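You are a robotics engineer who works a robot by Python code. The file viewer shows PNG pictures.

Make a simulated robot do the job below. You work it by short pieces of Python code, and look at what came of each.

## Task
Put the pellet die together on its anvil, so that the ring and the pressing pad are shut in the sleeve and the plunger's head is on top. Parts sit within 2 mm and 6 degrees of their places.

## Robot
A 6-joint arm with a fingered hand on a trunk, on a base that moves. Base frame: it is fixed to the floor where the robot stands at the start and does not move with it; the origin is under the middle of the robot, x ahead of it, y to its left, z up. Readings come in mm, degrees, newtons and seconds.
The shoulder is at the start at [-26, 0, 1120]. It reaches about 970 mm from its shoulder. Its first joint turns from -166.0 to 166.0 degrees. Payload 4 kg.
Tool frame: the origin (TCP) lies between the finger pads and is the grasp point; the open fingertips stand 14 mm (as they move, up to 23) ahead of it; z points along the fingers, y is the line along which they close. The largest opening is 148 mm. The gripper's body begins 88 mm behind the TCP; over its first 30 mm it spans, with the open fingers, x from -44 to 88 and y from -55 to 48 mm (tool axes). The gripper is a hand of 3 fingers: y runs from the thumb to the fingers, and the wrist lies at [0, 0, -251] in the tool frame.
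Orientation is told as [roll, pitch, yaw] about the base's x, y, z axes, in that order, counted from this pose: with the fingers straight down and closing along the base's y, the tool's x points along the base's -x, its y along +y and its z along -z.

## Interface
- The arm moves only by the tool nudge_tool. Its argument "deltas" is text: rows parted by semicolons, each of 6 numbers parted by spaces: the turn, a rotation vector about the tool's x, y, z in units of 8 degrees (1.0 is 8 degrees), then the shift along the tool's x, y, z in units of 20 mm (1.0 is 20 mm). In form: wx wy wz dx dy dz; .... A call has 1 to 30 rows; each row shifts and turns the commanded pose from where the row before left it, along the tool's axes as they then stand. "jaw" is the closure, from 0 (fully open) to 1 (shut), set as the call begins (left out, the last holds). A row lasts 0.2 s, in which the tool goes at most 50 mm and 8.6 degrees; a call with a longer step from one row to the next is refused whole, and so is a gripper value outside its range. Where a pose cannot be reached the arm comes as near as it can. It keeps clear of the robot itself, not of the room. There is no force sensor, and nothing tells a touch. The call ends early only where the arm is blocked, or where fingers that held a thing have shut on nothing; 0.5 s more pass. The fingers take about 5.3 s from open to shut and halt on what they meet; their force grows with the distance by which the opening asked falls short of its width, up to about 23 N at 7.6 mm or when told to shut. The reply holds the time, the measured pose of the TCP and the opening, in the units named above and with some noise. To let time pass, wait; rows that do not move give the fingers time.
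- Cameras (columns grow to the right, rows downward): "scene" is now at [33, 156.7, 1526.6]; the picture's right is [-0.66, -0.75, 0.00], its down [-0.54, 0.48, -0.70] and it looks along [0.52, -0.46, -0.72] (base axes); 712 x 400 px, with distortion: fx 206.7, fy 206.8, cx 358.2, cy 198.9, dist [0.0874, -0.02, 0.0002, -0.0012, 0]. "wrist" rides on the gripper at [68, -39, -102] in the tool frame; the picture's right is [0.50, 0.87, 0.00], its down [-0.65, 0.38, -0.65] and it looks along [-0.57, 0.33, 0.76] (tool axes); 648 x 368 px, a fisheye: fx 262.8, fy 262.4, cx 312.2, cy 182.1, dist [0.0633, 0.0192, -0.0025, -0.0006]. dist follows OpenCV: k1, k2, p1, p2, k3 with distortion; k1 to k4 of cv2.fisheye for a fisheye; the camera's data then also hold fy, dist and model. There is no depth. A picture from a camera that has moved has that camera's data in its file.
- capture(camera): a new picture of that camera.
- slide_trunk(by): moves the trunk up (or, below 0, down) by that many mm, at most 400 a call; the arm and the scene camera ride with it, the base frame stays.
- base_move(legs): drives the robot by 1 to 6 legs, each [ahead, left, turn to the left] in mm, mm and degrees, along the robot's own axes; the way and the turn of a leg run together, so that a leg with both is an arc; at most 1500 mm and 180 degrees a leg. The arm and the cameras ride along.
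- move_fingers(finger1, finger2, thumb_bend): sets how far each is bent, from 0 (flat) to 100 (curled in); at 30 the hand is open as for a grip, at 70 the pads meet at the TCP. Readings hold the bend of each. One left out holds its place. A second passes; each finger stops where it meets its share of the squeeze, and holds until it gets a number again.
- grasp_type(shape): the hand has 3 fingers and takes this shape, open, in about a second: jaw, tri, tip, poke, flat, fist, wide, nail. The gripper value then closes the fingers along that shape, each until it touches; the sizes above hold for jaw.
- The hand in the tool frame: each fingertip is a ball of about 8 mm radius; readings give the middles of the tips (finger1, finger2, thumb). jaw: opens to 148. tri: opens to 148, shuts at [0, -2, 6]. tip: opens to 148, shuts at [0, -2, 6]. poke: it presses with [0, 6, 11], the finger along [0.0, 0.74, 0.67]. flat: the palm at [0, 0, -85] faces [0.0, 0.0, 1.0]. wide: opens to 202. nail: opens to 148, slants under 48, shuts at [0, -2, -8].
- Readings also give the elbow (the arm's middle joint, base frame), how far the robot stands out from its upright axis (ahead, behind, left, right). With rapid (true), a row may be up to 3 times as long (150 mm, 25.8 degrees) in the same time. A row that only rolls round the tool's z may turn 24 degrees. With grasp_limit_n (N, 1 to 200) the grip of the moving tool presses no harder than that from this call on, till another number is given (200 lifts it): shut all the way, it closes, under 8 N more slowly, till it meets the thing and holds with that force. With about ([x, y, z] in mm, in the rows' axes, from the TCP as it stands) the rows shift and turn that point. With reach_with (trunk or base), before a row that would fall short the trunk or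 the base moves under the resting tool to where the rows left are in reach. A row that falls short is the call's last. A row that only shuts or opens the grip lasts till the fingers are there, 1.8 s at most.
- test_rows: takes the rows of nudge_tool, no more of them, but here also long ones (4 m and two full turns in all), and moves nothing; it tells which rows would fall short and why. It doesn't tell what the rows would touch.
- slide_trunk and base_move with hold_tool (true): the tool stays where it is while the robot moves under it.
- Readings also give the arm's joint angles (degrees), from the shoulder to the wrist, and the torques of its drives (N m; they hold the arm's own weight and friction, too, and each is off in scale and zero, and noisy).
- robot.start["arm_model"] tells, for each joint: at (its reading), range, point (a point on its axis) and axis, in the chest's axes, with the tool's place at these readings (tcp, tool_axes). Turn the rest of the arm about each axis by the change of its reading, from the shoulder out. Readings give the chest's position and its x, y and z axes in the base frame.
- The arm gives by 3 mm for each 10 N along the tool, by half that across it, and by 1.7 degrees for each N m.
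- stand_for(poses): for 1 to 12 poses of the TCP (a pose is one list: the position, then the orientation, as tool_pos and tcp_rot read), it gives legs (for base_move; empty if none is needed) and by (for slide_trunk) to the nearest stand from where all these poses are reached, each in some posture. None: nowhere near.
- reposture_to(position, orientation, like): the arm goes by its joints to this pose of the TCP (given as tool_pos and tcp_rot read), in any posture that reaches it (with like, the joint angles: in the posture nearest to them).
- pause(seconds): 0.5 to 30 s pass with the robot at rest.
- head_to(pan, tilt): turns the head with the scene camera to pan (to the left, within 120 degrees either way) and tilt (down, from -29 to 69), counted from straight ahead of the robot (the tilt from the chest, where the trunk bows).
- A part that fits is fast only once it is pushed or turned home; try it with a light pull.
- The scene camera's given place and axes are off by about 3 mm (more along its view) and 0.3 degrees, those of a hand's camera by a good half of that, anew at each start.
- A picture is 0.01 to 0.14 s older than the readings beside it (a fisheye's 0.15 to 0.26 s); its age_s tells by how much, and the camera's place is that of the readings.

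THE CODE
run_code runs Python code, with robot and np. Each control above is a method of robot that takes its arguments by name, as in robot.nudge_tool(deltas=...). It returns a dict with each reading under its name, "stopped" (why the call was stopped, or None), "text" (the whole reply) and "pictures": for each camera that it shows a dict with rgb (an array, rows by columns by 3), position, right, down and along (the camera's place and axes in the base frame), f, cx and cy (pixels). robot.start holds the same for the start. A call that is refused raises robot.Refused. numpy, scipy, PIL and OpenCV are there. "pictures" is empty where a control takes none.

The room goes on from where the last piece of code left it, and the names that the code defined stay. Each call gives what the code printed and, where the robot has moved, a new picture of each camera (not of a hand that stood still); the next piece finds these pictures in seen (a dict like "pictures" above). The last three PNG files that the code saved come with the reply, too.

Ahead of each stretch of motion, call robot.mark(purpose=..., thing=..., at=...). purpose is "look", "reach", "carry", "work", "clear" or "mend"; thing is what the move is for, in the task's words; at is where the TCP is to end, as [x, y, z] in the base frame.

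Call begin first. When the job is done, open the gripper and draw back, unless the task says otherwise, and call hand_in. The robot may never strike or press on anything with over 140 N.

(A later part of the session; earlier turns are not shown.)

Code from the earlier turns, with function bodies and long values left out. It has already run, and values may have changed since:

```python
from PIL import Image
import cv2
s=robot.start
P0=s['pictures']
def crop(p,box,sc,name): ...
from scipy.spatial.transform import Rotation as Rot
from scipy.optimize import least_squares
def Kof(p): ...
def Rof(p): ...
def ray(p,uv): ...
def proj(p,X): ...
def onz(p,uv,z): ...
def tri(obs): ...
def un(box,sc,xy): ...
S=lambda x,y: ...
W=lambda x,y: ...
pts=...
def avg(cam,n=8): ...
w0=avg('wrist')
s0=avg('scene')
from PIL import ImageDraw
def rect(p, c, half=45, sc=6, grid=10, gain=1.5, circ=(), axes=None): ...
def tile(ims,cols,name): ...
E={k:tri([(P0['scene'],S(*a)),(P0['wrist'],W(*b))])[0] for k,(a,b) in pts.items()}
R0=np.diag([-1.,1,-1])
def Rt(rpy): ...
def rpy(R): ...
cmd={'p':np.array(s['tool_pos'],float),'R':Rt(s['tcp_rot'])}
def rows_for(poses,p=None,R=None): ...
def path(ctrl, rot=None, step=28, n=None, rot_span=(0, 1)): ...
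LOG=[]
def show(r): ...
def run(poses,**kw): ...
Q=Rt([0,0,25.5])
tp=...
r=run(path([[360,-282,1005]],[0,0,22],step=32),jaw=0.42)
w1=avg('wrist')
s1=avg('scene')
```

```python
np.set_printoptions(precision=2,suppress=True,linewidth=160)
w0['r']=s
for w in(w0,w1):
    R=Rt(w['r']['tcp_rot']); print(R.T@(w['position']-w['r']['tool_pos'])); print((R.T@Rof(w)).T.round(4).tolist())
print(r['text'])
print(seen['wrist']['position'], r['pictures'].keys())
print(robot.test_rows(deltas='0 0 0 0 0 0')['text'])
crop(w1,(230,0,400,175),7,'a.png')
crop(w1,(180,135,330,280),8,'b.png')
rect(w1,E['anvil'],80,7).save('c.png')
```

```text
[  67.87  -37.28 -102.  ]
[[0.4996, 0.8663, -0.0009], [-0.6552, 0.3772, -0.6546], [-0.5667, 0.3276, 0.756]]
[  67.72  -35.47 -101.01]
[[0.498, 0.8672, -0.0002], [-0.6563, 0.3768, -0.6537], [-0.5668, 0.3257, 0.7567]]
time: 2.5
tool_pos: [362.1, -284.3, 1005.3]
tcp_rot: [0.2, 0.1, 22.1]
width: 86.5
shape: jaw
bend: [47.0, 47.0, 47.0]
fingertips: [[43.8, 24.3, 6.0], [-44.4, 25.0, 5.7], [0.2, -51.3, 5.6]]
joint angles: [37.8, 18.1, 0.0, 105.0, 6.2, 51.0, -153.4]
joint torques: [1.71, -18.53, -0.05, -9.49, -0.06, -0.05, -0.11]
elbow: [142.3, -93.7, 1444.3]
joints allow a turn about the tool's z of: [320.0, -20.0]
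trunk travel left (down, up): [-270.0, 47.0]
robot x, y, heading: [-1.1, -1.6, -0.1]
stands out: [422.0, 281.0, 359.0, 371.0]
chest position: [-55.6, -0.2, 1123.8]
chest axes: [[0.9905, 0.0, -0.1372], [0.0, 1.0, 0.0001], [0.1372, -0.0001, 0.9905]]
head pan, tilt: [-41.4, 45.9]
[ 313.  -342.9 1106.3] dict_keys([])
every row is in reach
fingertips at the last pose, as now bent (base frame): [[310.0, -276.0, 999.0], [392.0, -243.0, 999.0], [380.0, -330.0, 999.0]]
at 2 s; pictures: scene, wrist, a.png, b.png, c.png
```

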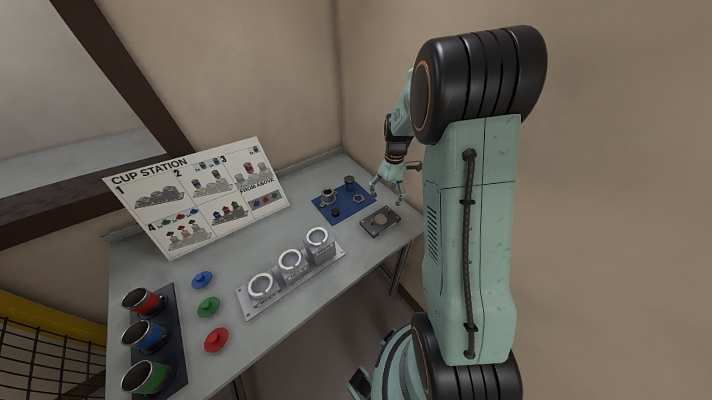

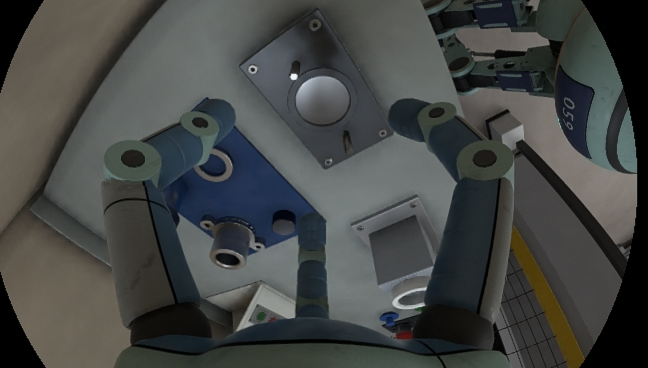

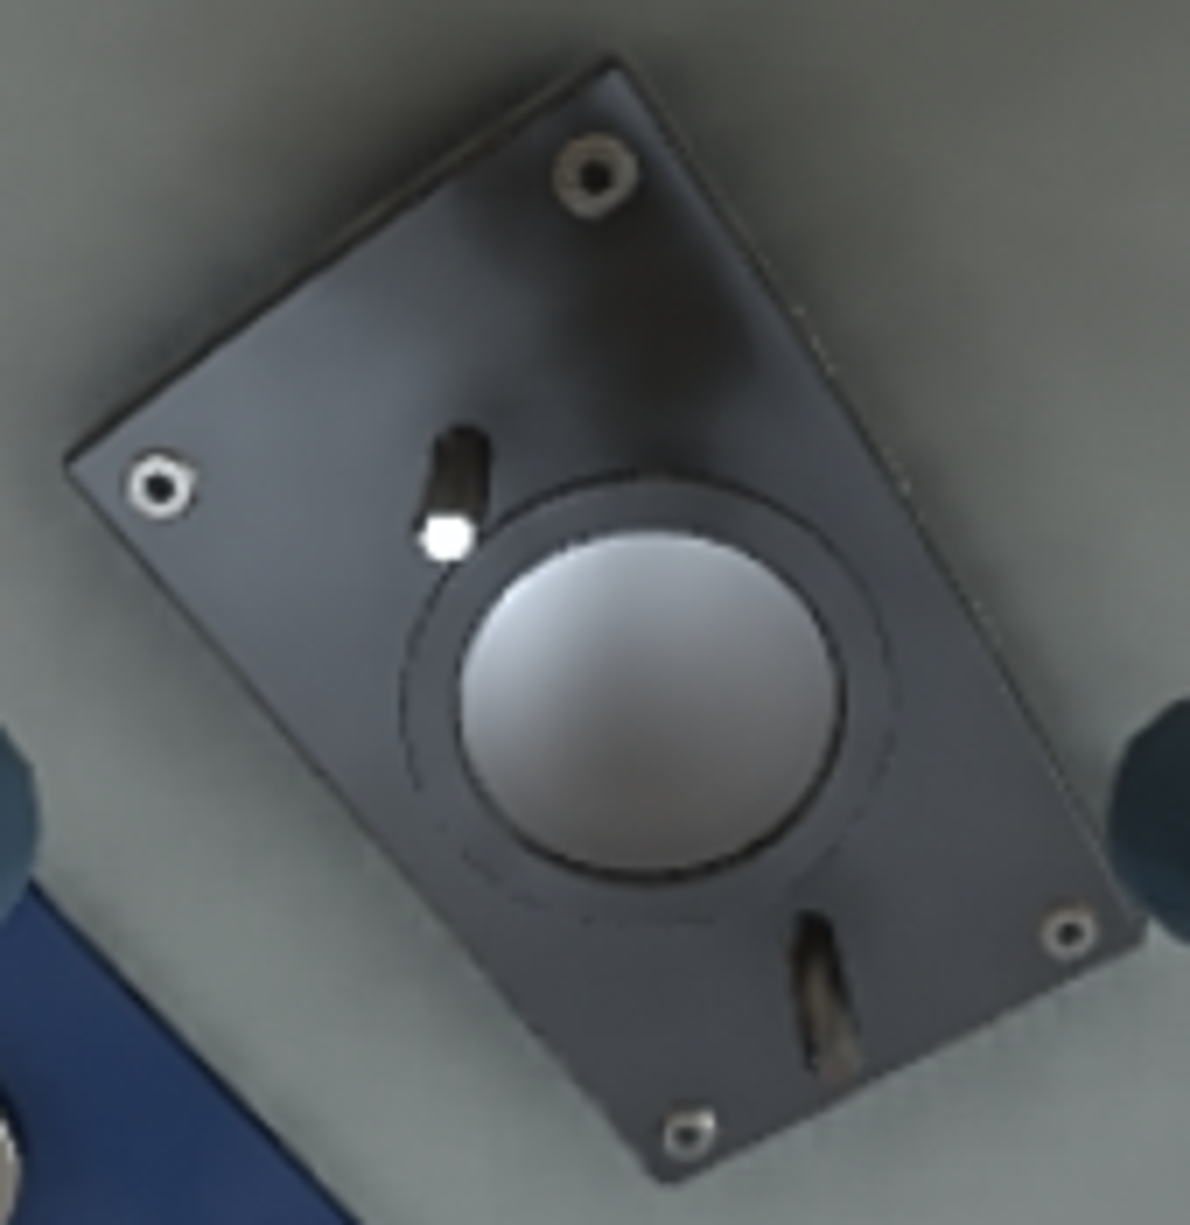

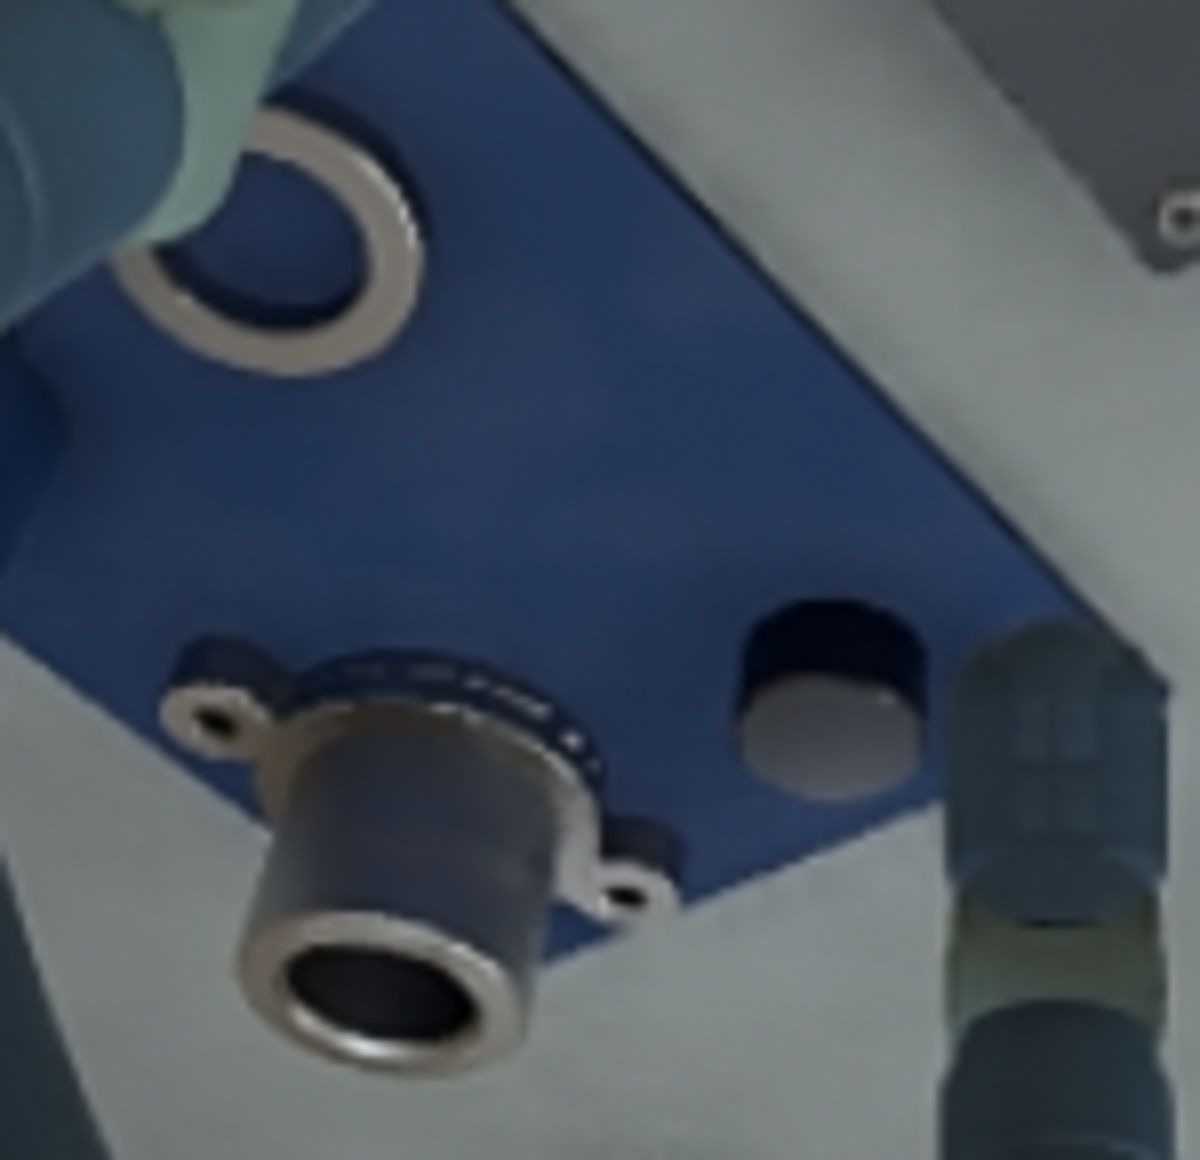

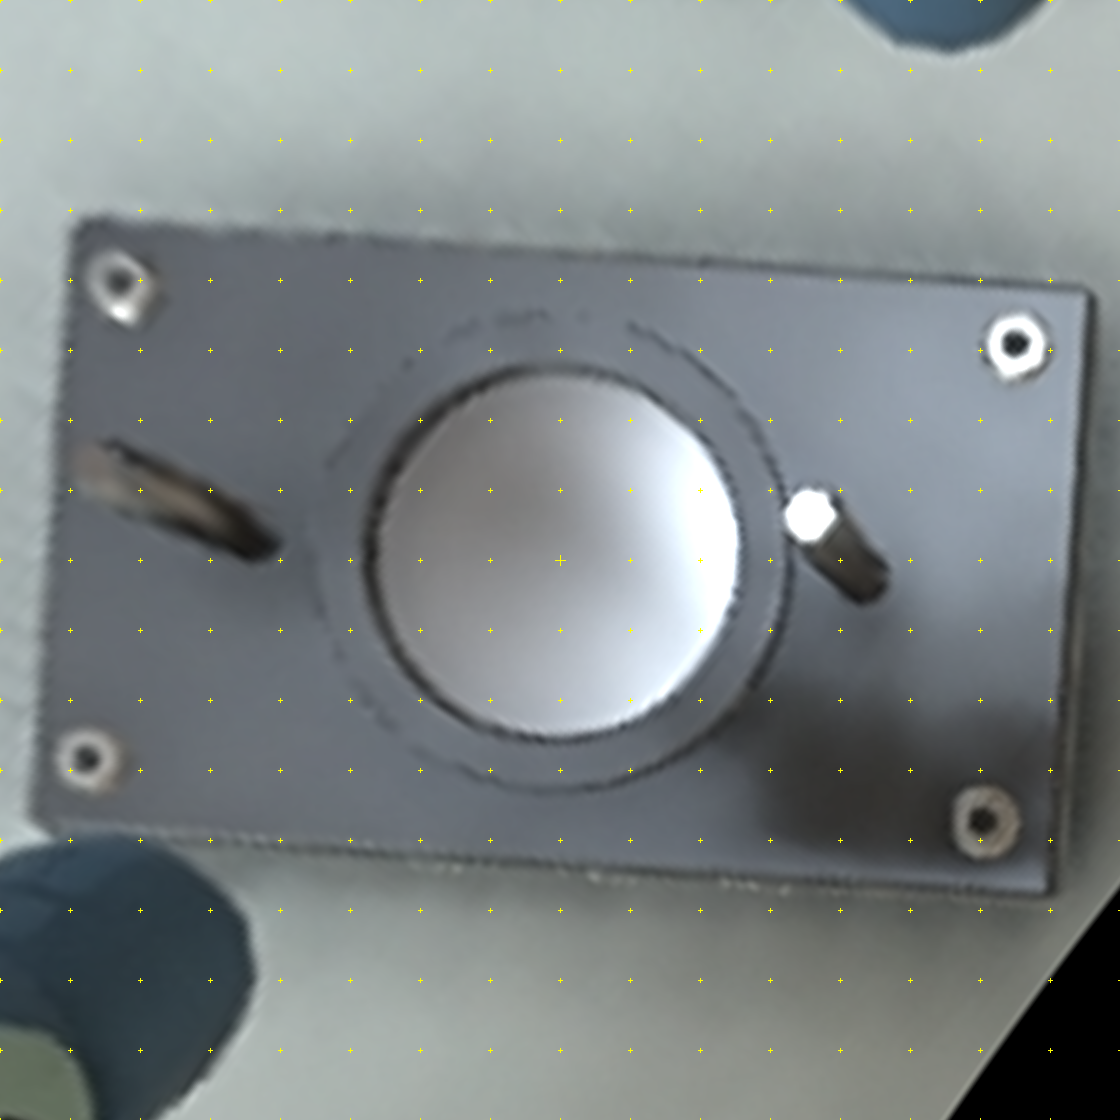

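```python
r=run(path([[480,-275,975],[521,-272,920]],[0,0,26],step=30),jaw=0.52)
w2=avg('wrist'); w2['r']=r; s2=avg('scene')
crop(w2,(0,0,648,368),2.5,'a.png')
for w in(w0,w1,w2):
    R=Rt(w['r']['tcp_rot']); print(R.T@(w['position']-w['r']['tool_pos'])); print((R.T@Rof(w)).T.round(4).tolist())
rect(w2,E['ring'],45,10).save('b.png')
```

```text
cmd [ 521. -272.  920.] [ 0.  0. 26.]
  stopped None
  time 4.8
  tool_pos [521.6, -273.2, 919.2]
  tcp_rot [0.2, -0.1, 25.8]
  width 71.0
  bend [51.0, 51.0, 51.0]
  fingertips [[37.2, 21.1, 6.0], [-37.7, 22.2, 6.0], [-0.5, -42.8, 6.0]]
  joint angles [27.1, 41.8, 0.0, 76.2, 4.6, 55.1, -145.3]
  joint torques [1.89, -24.61, -0.03, -9.78, -0.04, -0.03, -0.1]
  chest position [-55.8, -0.1, 1123.8]
  robot x, y, heading [-1.1, -1.6, -0.1]
[  67.87  -37.28 -102.  ]
[[0.4996, 0.8663, -0.0009], [-0.6552, 0.3772, -0.6546], [-0.5667, 0.3276, 0.756]]
[  67.72  -35.47 -101.01]
[[0.498, 0.8672, -0.0002], [-0.6563, 0.3768, -0.6537], [-0.5668, 0.3257, 0.7567]]
[  67.62  -37.18 -102.25]
[[0.5001, 0.866, 0.0021], [-0.6548, 0.3797, -0.6536], [-0.5667, 0.3255, 0.7569]]
at 5 s; pictures: scene, wrist, a.png, b.png
```

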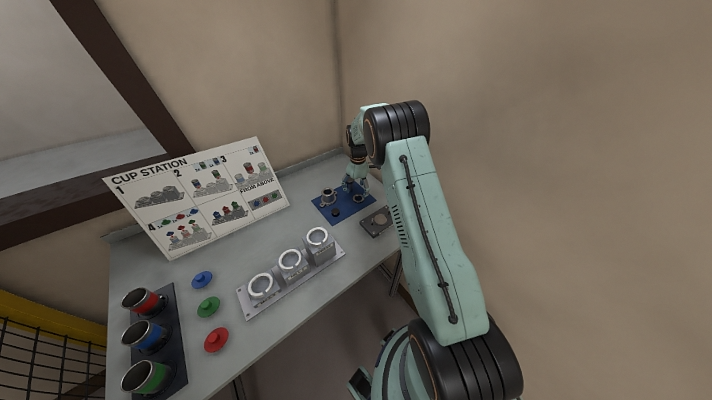

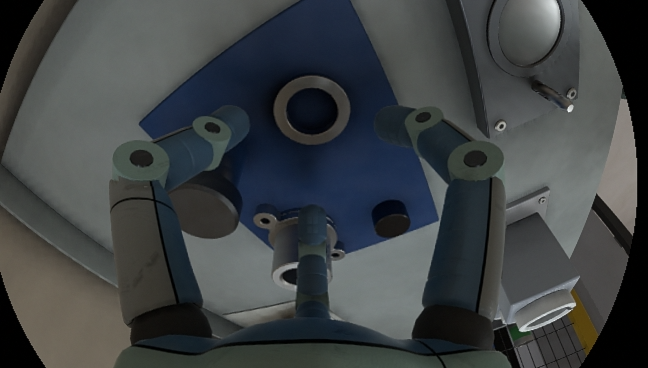

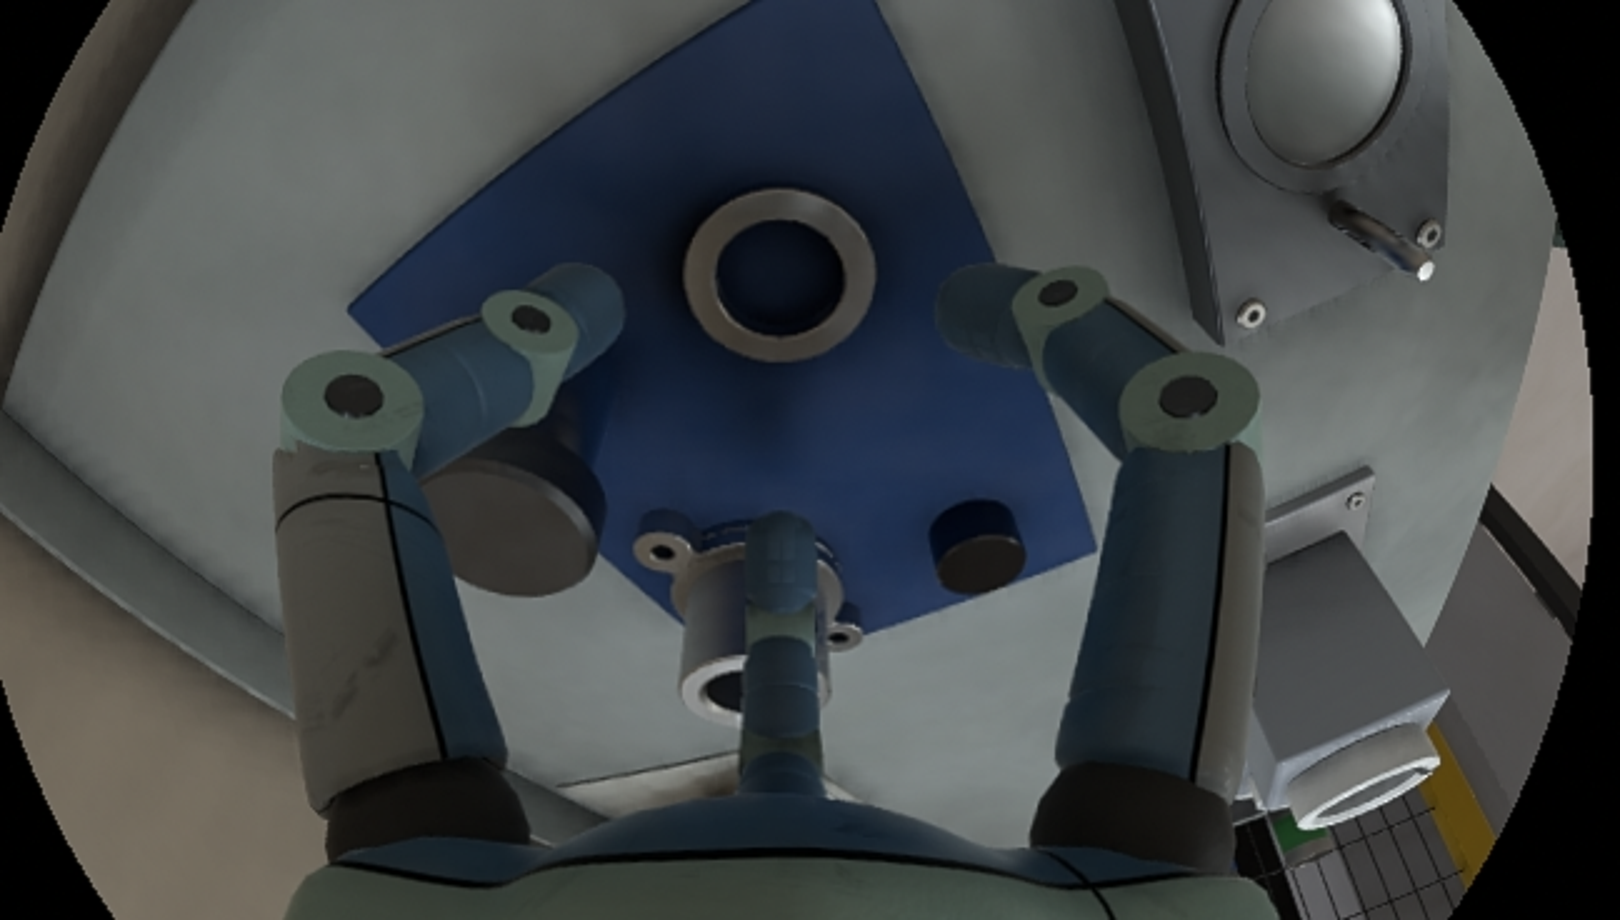

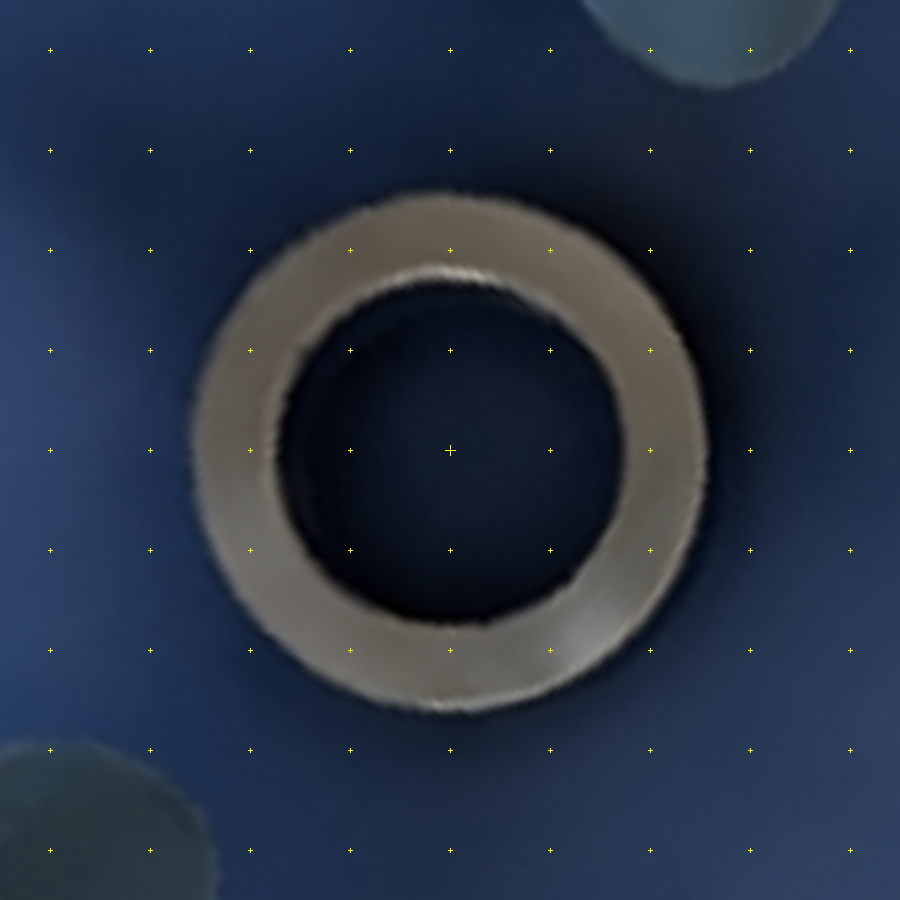

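```python
def blob(p,uv,rad=2.2,dark=True):
    g=p['rgbf'].mean(2); u,v=uv
    for it in range(8):
        ys,xs=np.mgrid[int(v)-8:int(v)+9,int(u)-8:int(u)+9]; ok=(ys>=0)&(xs>=0)&(ys<g.shape[0])&(xs<g.shape[1]); ys=ys[ok];xs=xs[ok]
        a=g[ys,xs]; d=np.hypot(xs-u,ys-v); m=np.clip(rad+.5-d,0,1)
        a=-a if dark else a; t=np.median(a[(d>rad-.7)&(d<rad+.5)]); wt=np.clip(a-t,0,None)*m
        u,v=(wt*xs).sum()/wt.sum(),(wt*ys).sum()/wt.sum()
    return np.array([u,v])
W1=lambda x,y:un((230,0),7,(x,y)); F=lambda x,y:un((0,0),2.5,(x,y))
obs={'scr1':[(w0,blob(w0,W(445,176),1.5)),(w1,blob(w1,W1(595,176),3.2))],
'scr2':[(w0,blob(w0,W(345,347),1.5)),(w1,blob(w1,W1(159,487),3))],
'scr3':[(w0,blob(w0,W(706,532),1.5)),(w1,blob(w1,W1(688,1135),2.3)),(w2,blob(w2,F(1251,315),3.3))],
'scr4':[(w0,blob(w0,W(828,385),1.5)),(w1,blob(w1,W1(1068,933),2.5)),(w2,blob(w2,F(1430,234),2.7))]}
for k,o in obs.items(): print(k,*tri(o))
crop(w2,(430,0,610,160),7,'a.png')
# fingertips in the picture, with the nominal mount
RC=np.array([[0.5,0.866,0],[-0.6553,0.3783,-0.654],[-0.5665,0.327,0.7565]]).T
def toolcam(p,pos=(68,-39,-102),R=RC):
    q=dict(p); q['position']=np.array(pos,float); q['right'],q['down'],q['along']=R.T; return q
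def sphere_pts(p,c,rad,n=36):
    v=np.array(c)-p['position'];D=np.linalg.norm(v);v/=D;a=np.cross(v,[0,0,1.]);a/=np.linalg.norm(a);b=np.cross(v,a);t=np.linspace(0,2*np.pi,n,endpoint=False)[:,None]
    return proj(p,p['position']+100*(v*np.sqrt(1-(rad/D)**2)+rad/D*(a*np.cos(t)+b*np.sin(t))))
def over(p,box,sc,sets,gain=1.6,gam=1):
    a=np.clip(255*(p['rgbf']/255)**gam*gain,0,255).astype(np.uint8)
    im=Image.fromarray(a).crop(box); im=im.resize((int(im.width*sc),int(im.height*sc)),Image.BICUBIC); d=ImageDraw.Draw(im)
    cols=[(255,0,0),(0,255,0),(255,255,0),(0,255,255),(255,0,255),(255,128,0)]
    for i,uv in enumerate(sets):
        for u,v in uv:
            x,y=(u-box[0]+.5)*sc-.5,(v-box[1]+.5)*sc-.5; d.ellipse([x-1,y-1,x+1,y+1],fill=cols[i%6])
    return im
def tips(width): 
    q=width/2+8; return np.array([[q*.866,q*.5,6],[-q*.866,q*.5,6],[0,-q,6]])
ims=[]
for w in(w0,w1,w2):
    tc=toolcam(w)
    for c in tips(w['r']['width']):
        u,v=proj(tc,c)[0].round().astype(int); ims.append(over(w,(u-35,v-35,u+35,v+35),6,[sphere_pts(tc,c,8),sphere_pts(tc,c,10),proj(tc,c)],2))
tile(ims,3,'b.png')
```

```text
scr1 [ 329.24 -317.35  869.97] [0.1, 0.1]
scr2 [ 397.   -322.11  870.75] [0.2, 0.2]
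scr3 [ 405.7  -195.09  871.13] [0.6, 0.1, 0.7]
scr4 [ 337.81 -189.89  870.33] [0.7, 0.3, 0.7]
at 5 s; pictures: a.png, b.png
```

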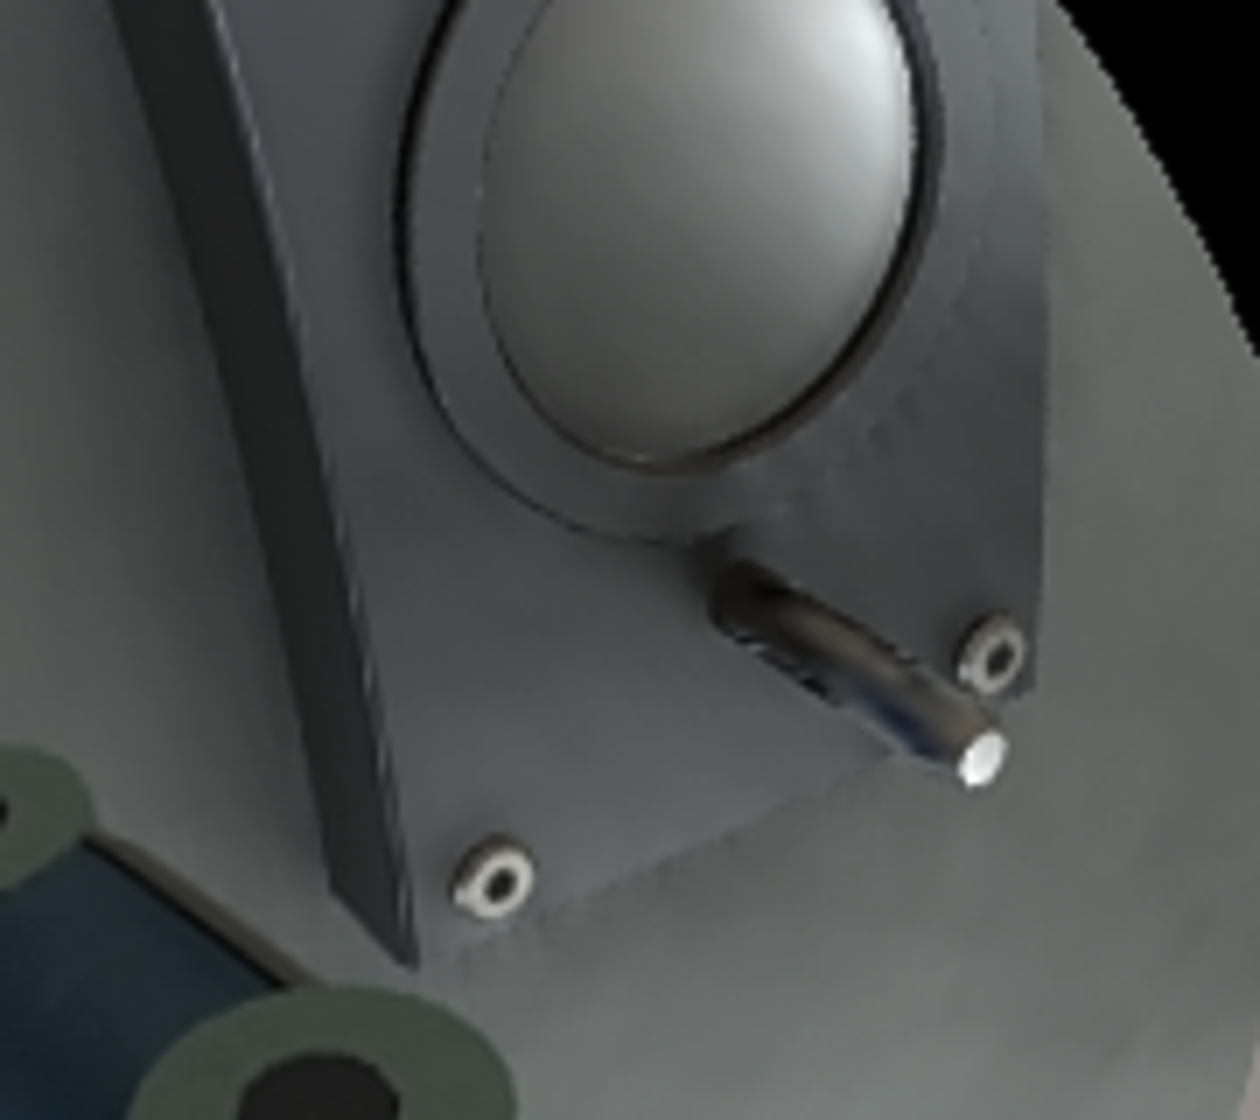

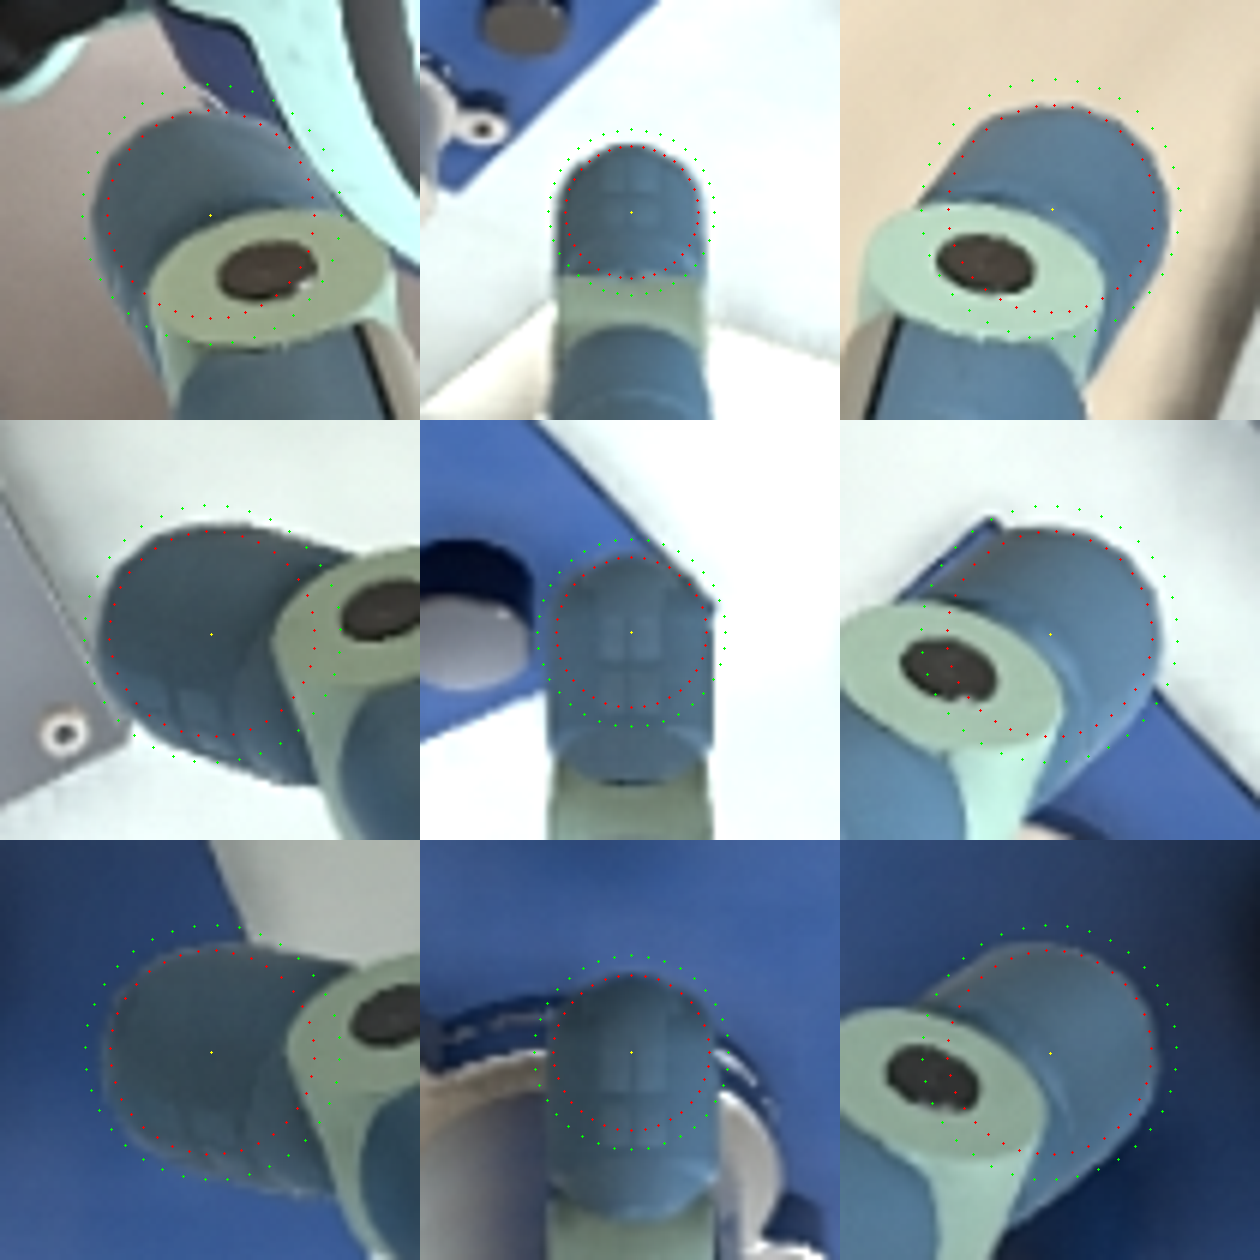

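```python
from scipy.ndimage import map_coordinates,gaussian_filter1d
def circ(c,rad,ang=None,A=np.eye(3)):
    a=np.radians(np.arange(0,360,6) if ang is None else np.array(ang,float)); return np.array(c,float)+np.c_[rad*np.cos(a),rad*np.sin(a),0*a]@A.T
def edges(p,c,rad,sign,ang=None,win=2.5,A=np.eye(3),ch=(1,1,1),minc=2):
    # sign +1: brighter outward, -1: darker outward, 0 either
    g=p['rgbf']@(np.array(ch,float)/max(1,np.abs(ch).sum())); a=proj(p,circ(c,rad,ang,A))
    an=np.arange(0,360,6) if ang is None else np.array(ang,float)
    t=proj(p,circ(c,rad,an+.5,A))-a; n=np.c_[t[:,1],-t[:,0]]; n/=np.linalg.norm(n,axis=1,keepdims=True)
    o=proj(p,circ(c,rad+.1,an,A))-a; n*=np.sign((n*o).sum(1))[:,None]; out=[]
    ss=np.arange(-win-1,win+1.01,.1)
    for q,m in zip(a,n):
        if not(3<q[0]<g.shape[1]-4 and 3<q[1]<g.shape[0]-4): continue
        tt=np.array([-m[1],m[0]]); v=np.mean([map_coordinates(g,[q[1]+ss*m[1]+k*tt[1],q[0]+ss*m[0]+k*tt[0]],order=1) for k in(-.7,0,.7)],0)
        d=gaussian_filter1d(v,5,order=1,mode='nearest')*10; d=np.abs(d) if sign==0 else d*sign
        i=10+np.argmax(d[10:-10])
        if d[i]>minc and 10<i<len(ss)-11: out.append(q+ss[i]*m)
    return np.array(out).reshape(-1,2)
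def fitc(p,uv,z,rad=None):
    X=onz(p,uv,z)[:,:2]; c0=X.mean(0)
    if rad is None:
        f=least_squares(lambda v:np.linalg.norm(X-v[:2],axis=1)-v[2],np.r_[c0,np.linalg.norm(X-c0,axis=1).mean()],loss='soft_l1',f_scale=.2)
    else: f=least_squares(lambda v:np.linalg.norm(X-v[:2],axis=1)-rad,c0,loss='soft_l1',f_scale=.2)
    return f.x,round(float(np.median(np.abs(f.fun))),2),len(X)
RCg=np.mean([Rt(w['r']['tcp_rot']).T@Rof(w) for w in(w0,w1,w2)],0);u_,_,v_=np.linalg.svd(RCg);RCg=u_@v_
def corr(p,e):
    q=dict(p); Rc=Rof(p); Rtool=Rc@RCg.T; q['position']=p['position']+Rtool@e[:3]
    q['right'],q['down'],q['along']=(Rc@Rot.from_rotvec(np.radians(e[3:6])).as_matrix()).T; return q
W2=lambda x,y:un((430,0),7,(x,y))
obs['pin1']=[(w1,W1(838,1062)),(w2,blob(w2,W2(981,757),5.5,False))]
obs['mat4']=[(w0,W(114,743)),(w2,F(347,311))]
obs['mat2']=[(w0,W(850,730)),(w1,un((180,135),8,(1172,688))),(w2,F(1097,550))]
CE={'ringO':[(w,edges(w,E['ring'],25.75,-1,a,ch=(1,0,0))) for w,a in((w0,None),(w1,np.arange(0,200,6)),(w2,None))],
    'ringI':[(w,edges(w,E['ring'],17.5,1,a,ch=(1,0,0))) for w,a in((w0,None),(w1,np.arange(0,200,6)),(w2,None))]}
for k in CE:
    for w,uv in CE[k]: print(k,fitc(w,uv,860.5))
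def ba(prior):
    names=list(obs); x0=np.r_[prior,np.concatenate([tri(obs[k])[0] for k in names]),E['ring'],25.75,17.5]
    def res(x):
        e=x[:6]; o=[(e[:3]-prior[:3])/1.5,e[3:]/.17]
        for i,k in enumerate(names):
            for w,uv in obs[k]: o.append((proj(corr(w,e),x[6+3*i:9+3*i])[0]-uv)/(.15 if k[:3]=='scr' else .5))
        c=x[-5:-2]
        for k,rad in(('ringO',x[-2]),('ringI',x[-1])):
            for w,uv in CE[k]:
                D=np.linalg.norm(c-w['position']); o.append((np.linalg.norm(onz(corr(w,e),uv,c[2])-c,axis=1)-rad)/(D/262*.8))
        return np.concatenate(o)
    f=least_squares(res,x0); print('e',f.x[:6],'cost',f.cost)
    for i,k in enumerate(names): print(k,f.x[6+3*i:9+3*i])
    print('ring',f.x[-5:]); return f
f=ba(np.zeros(6)); f=ba(np.array([.3,-2.3,-.2,0,0,0]))
```

```text
ringO (array([ 522.27, -272.26,   25.64]), 0.31, 60)
ringO (array([ 522.14, -272.47,   26.25]), 0.21, 34)
ringO (array([ 520.9 , -272.63,   25.72]), 0.08, 60)
ringI (array([ 522.33, -272.27,   17.42]), 0.22, 60)
ringI (array([ 521.83, -271.62,   17.23]), 0.07, 34)
ringI (array([ 520.76, -272.71,   17.4 ]), 0.1, 60)
e [ 0.15  1.86  0.2   0.1  -0.02  0.29] cost 21.68028737269167
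scr1 [ 327.68 -315.56  869.62]
scr2 [ 395.55 -320.55  869.89]
scr3 [ 404.58 -193.7   870.89]
scr4 [ 336.81 -188.4   870.58]
pin1 [ 368.93 -210.48  903.03]
mat4 [ 648.54 -343.85  840.77]
mat2 [478.11 -94.51 851.16]
ring [ 519.35 -271.48  860.92   25.62   17.31]
e [ 0.41  0.55  0.03  0.03 -0.02  0.34] cost 24.088269693934702
scr1 [ 328.06 -316.53  869.51]
scr2 [ 396.   -321.58  869.86]
scr3 [ 405.04 -194.69  871.18]
scr4 [ 337.24 -189.33  870.84]
pin1 [ 369.37 -211.51  903.32]
mat4 [ 648.19 -344.97  841.76]
mat2 [478.68 -95.47 851.62]
ring [ 519.77 -272.6   861.25   25.62   17.31]
at 5 s; pictures: none, as the robot has not moved
```

```python
CM=np.array([68,-39,-102.])
def vt(p):
    R=Rof(p)@RCg.T; return p['position']-R@CM,R
for w in(w0,w1,w2): print(vt(w)[0],rpy(vt(w)[1]))
off=cmd['p']-vt(w2)[0]; print('off',off)
tgt=np.array([520.8,-272.6,868.5])+off
robot.mark(purpose='reach',thing='ring',at=[521,-272,867])
r=run(path([tgt],step=18),jaw=0.57)
w3=avg('wrist'); w3['r']=r
print(vt(w3)[0],rpy(vt(w3)[1]))
crop(w3,(200,80,430,260),6,'a.png')
c=np.array([520.8,-272.6,861])
tile([over(w1,(185,140,245,190),12,[proj(w1,circ(c+[.6,.6,0],25.75)),proj(w1,circ(c+[.6,.6,-8.6],25.75)),proj(w1,circ(c+[.6,.6,0],17.5)),proj(w1,circ(c+[.6,.6,-8.6],17.5))],2),
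over(w3,(245,95,380,220),6,[proj(w3,circ(c,25.75)),proj(w3,circ(c+[0,0,-8.6],25.75)),proj(w3,circ(c,17.5)),proj(w3,circ(c+[0,0,-8.6],17.5))],1.3,.5)],2,'b.png')
```

```text
[ 178.03 -293.61 1155.36] [ 0.08 -0.    0.12]
[ 361.06 -280.98 1004.3 ] [ 0.22  0.13 22.02]
[ 521.21 -271.49  919.42] [ 0.1  -0.12 25.86]
off [-0.21 -0.51  0.58]
cmd [ 520.59 -273.11  869.08] [ 0.  0. 26.]
  stopped None
  time 6.0
  tool_pos [520.2, -274.0, 868.3]
  tcp_rot [0.2, -0.1, 25.8]
  width 63.4
  bend [53.0, 53.0, 53.0]
  fingertips [[34.5, 20.0, 6.6], [-34.0, 20.5, 6.1], [0.1, -39.7, 5.7]]
  joint angles [27.0, 46.3, 0.0, 76.6, 4.9, 50.2, -145.7]
  joint torques [1.31, -23.36, -0.06, -9.15, -0.15, -0.08, 0.0]
  chest position [-56.1, 0.1, 1123.8]
  robot x, y, heading [-1.1, -1.6, -0.1]
[ 520.85 -273.    869.35] [ 0.14 -0.13 25.89]
at 6 s; pictures: scene, wrist, a.png, b.png
```

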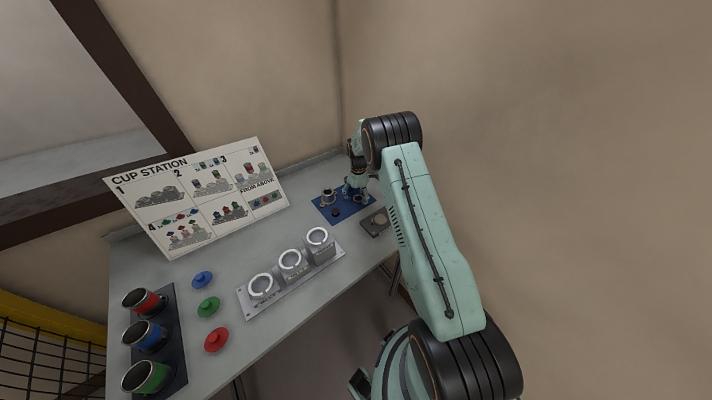

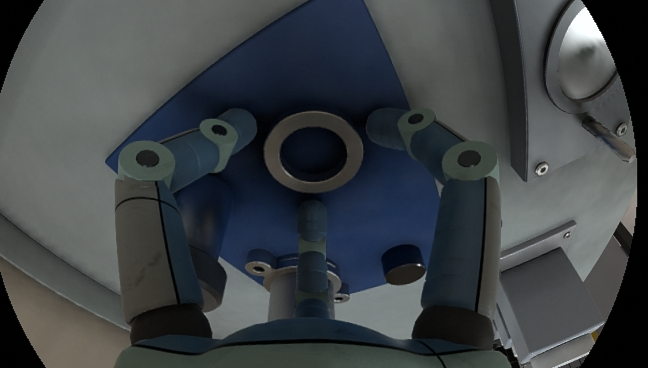

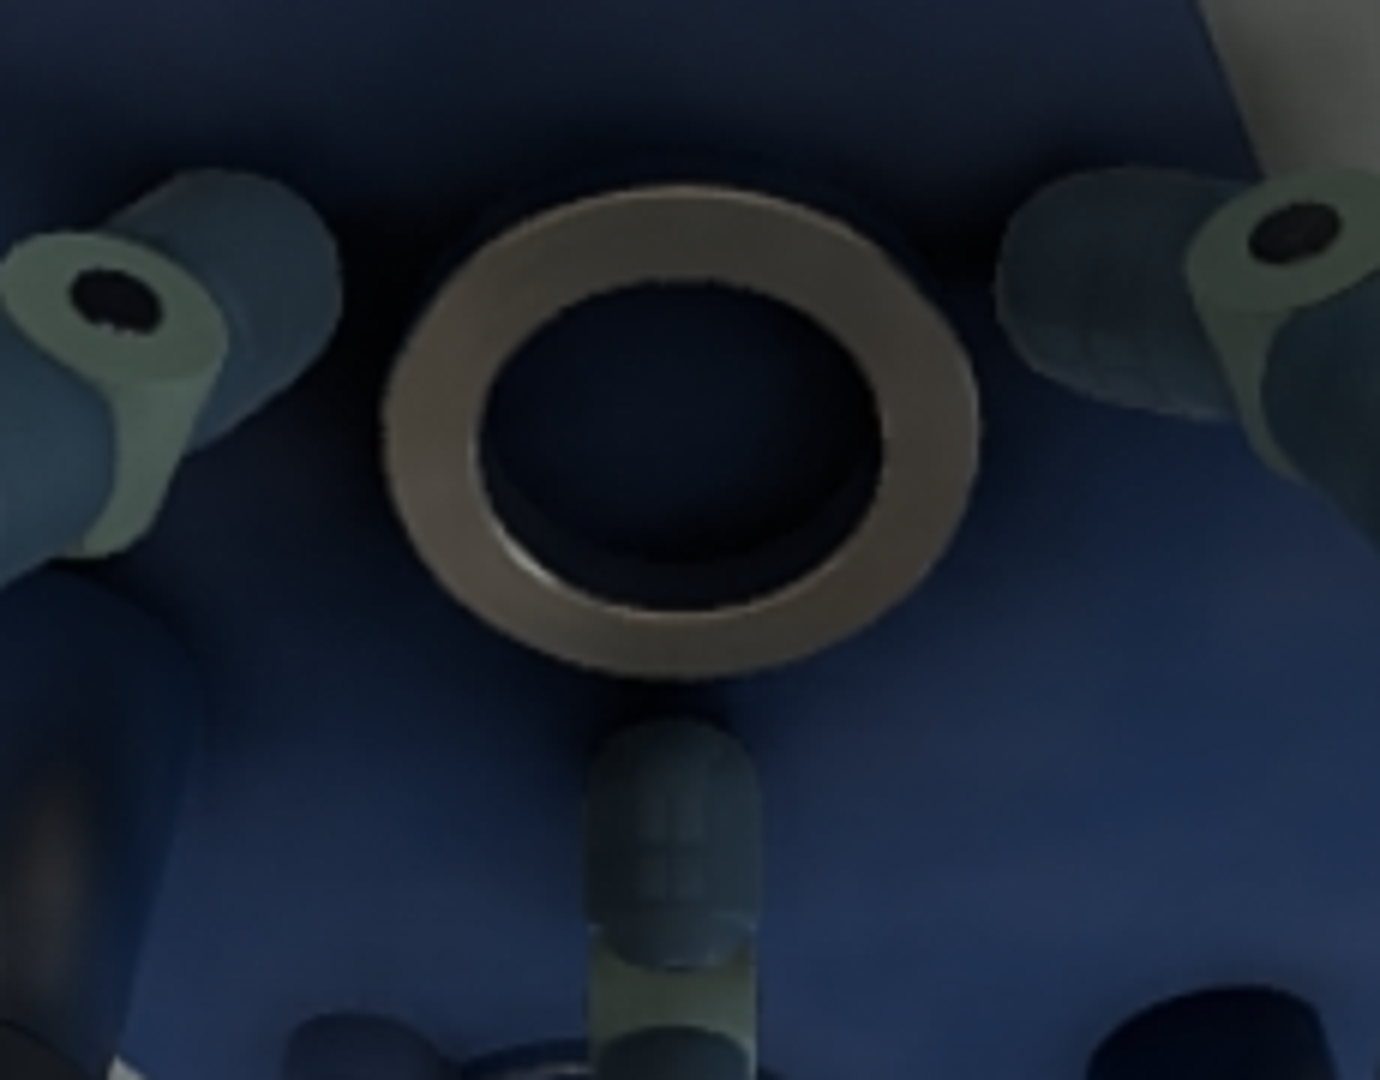

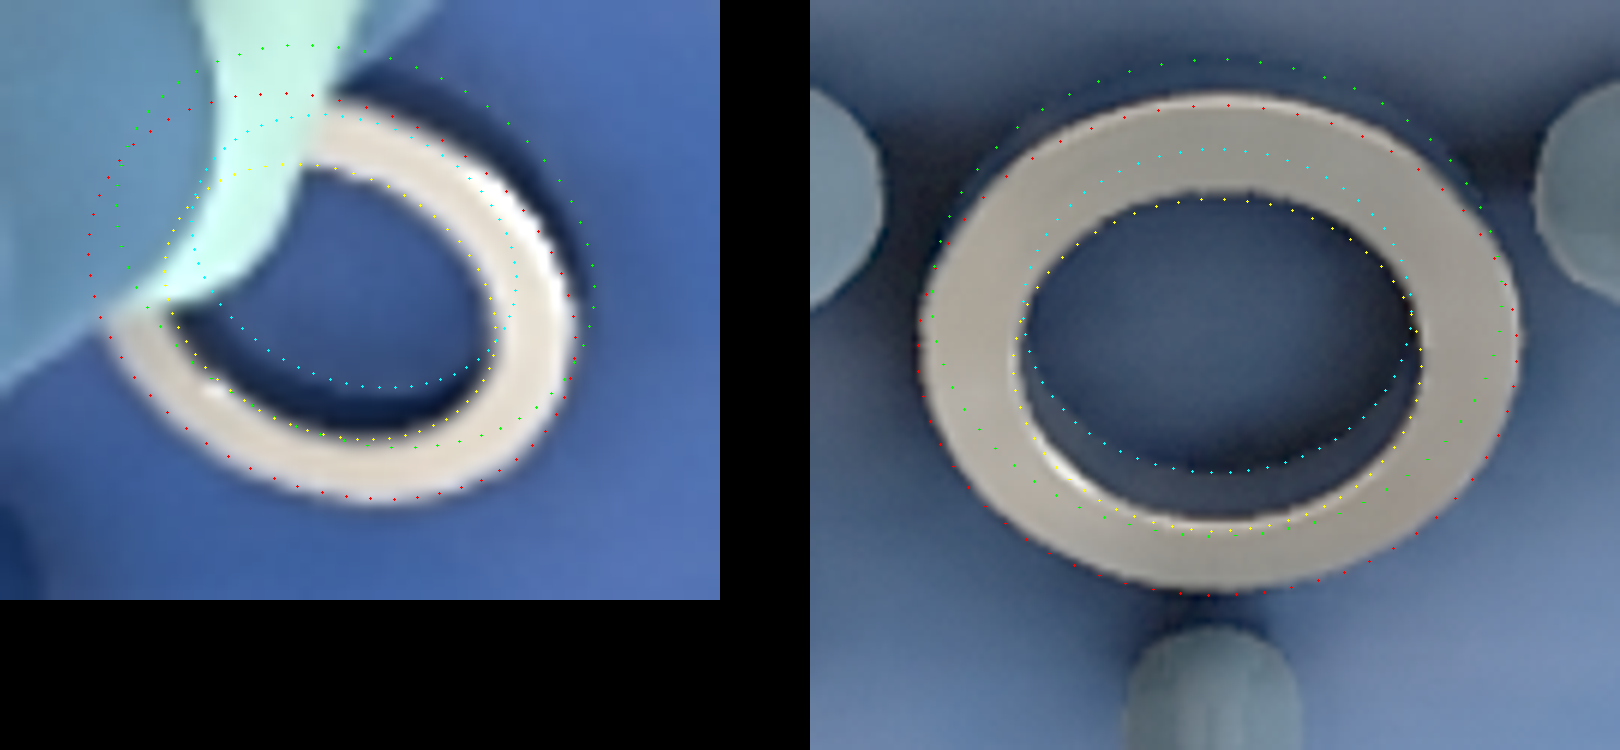

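```python
def tcam(w): return toolcam(w,CM,RCg)
for w,z in((w2,58.5),(w3,8.)):
    tc=tcam(w)
    c=np.array([0,0,z]) if w is w3 else vt(w)[1].T@(np.array([520.9,-272.6,860.9])-vt(w)[0])
    eo=edges(tc,c,25.75,-1,ch=(1,0,0),win=4); ei=edges(tc,c,17.5,1,ch=(1,0,0),win=4)
    for dz in(-1,0,1,2): print(z+dz,fitc(tc,eo,z+dz),fitc(tc,ei,z+dz))
print(cmd['R'].T@np.array([-.41,-1.11,-50.92]))
tc=tcam(w3)
g=w3['rgbf']
for v in range(96,114): print(v,g[v,308:318].mean(0))
for v in range(166,186): print(v,g[v,308:318].mean(0))
cc=fitc(tc,eo,8.)[0]
for h in(0,5,6,7,8,8.6,10): print(h,proj(tc,circ([cc[0],cc[1],8+h],25.75,[-30])),proj(tc,circ([cc[0],cc[1],8+h],17.5,[150])))
```

```text
57.5 (array([ 1.49, -1.32, 25.47]), 0.09, 60) (array([ 1.64, -1.35, 17.24]), 0.08, 60)
58.5 (array([ 1.07, -1.08, 25.63]), 0.09, 60) (array([ 1.23, -1.11, 17.35]), 0.08, 60)
59.5 (array([ 0.66, -0.85, 25.79]), 0.09, 60) (array([ 0.81, -0.87, 17.45]), 0.09, 60)
60.5 (array([ 0.24, -0.61, 25.95]), 0.09, 60) (array([ 0.4 , -0.64, 17.56]), 0.09, 60)
7.0 (array([ 1.64, -0.32, 25.3 ]), 0.09, 60) (array([ 1.77, -0.44, 17.17]), 0.06, 60)
8.0 (array([ 1.03,  0.04, 25.53]), 0.09, 60) (array([ 1.16, -0.08, 17.32]), 0.06, 60)
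9.0 (array([ 0.42,  0.39, 25.76]), 0.09, 60) (array([ 0.55,  0.27, 17.48]), 0.07, 60)
10.0 (array([-0.19,  0.75, 25.99]), 0.09, 60) (array([-0.06,  0.62, 17.64]), 0.07, 60)
[ 0.86 -0.82 50.92]
96 [14.54 21.64 34.25]
97 [13.39 20.18 32.49]
98 [12.2  18.96 30.89]
99 [11.29 17.96 29.49]
100 [ 9.76 16.2  27.32]
101 [ 9.11 15.25 26.24]
102 [ 8.55 14.34 24.93]
103 [ 6.89 12.16 22.2 ]
104 [ 4.58  9.59 19.02]
105 [ 4.55  9.43 18.64]
106 [ 5.72 10.85 20.02]
107 [ 5.94 11.1  20.54]
108 [ 5.44 10.04 19.27]
109 [ 5.46  8.28 15.28]
110 [23.57 23.16 25.26]
111 [70.24 66.9  63.19]
112 [81.62 77.64 71.26]
113 [54.42 51.8  45.88]
166 [ 5.    8.18 15.57]
167 [ 4.35  7.03 13.66]
168 [ 3.41  5.85 11.65]
169 [2.64 4.74 9.75]
170 [2.17 3.9  8.28]
171 [1.96 3.33 7.12]
172 [1.51 2.73 6.25]
173 [2.46 3.89 7.69]
174 [ 6.92  9.06 13.49]
175 [ 7.    9.64 14.9 ]
176 [ 7.35 10.01 15.71]
177 [ 7.86 10.84 16.62]
178 [ 7.9  10.88 16.9 ]
179 [ 7.62 10.18 16.06]
180 [ 6.88  7.99 12.25]
181 [19.46 17.85 17.76]
182 [79.44 75.39 70.4 ]
183 [69.08 64.65 57.77]
184 [57.39 53.9  47.61]
185 [52.94 50.26 45.  ]
0 [[313.09 110.14]] [[313.   182.01]]
5 [[313.06 105.64]] [[312.98 176.26]]
6 [[313.06 104.77]] [[312.98 175.14]]
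7 [[313.05 103.92]] [[312.98 174.04]]
8 [[313.05 103.09]] [[312.97 172.95]]
8.6 [[313.05 102.59]] [[312.97 172.3 ]]
10 [[313.04 101.44]] [[312.97 170.8 ]]
at 6 s; pictures: none, as the robot has not moved
```

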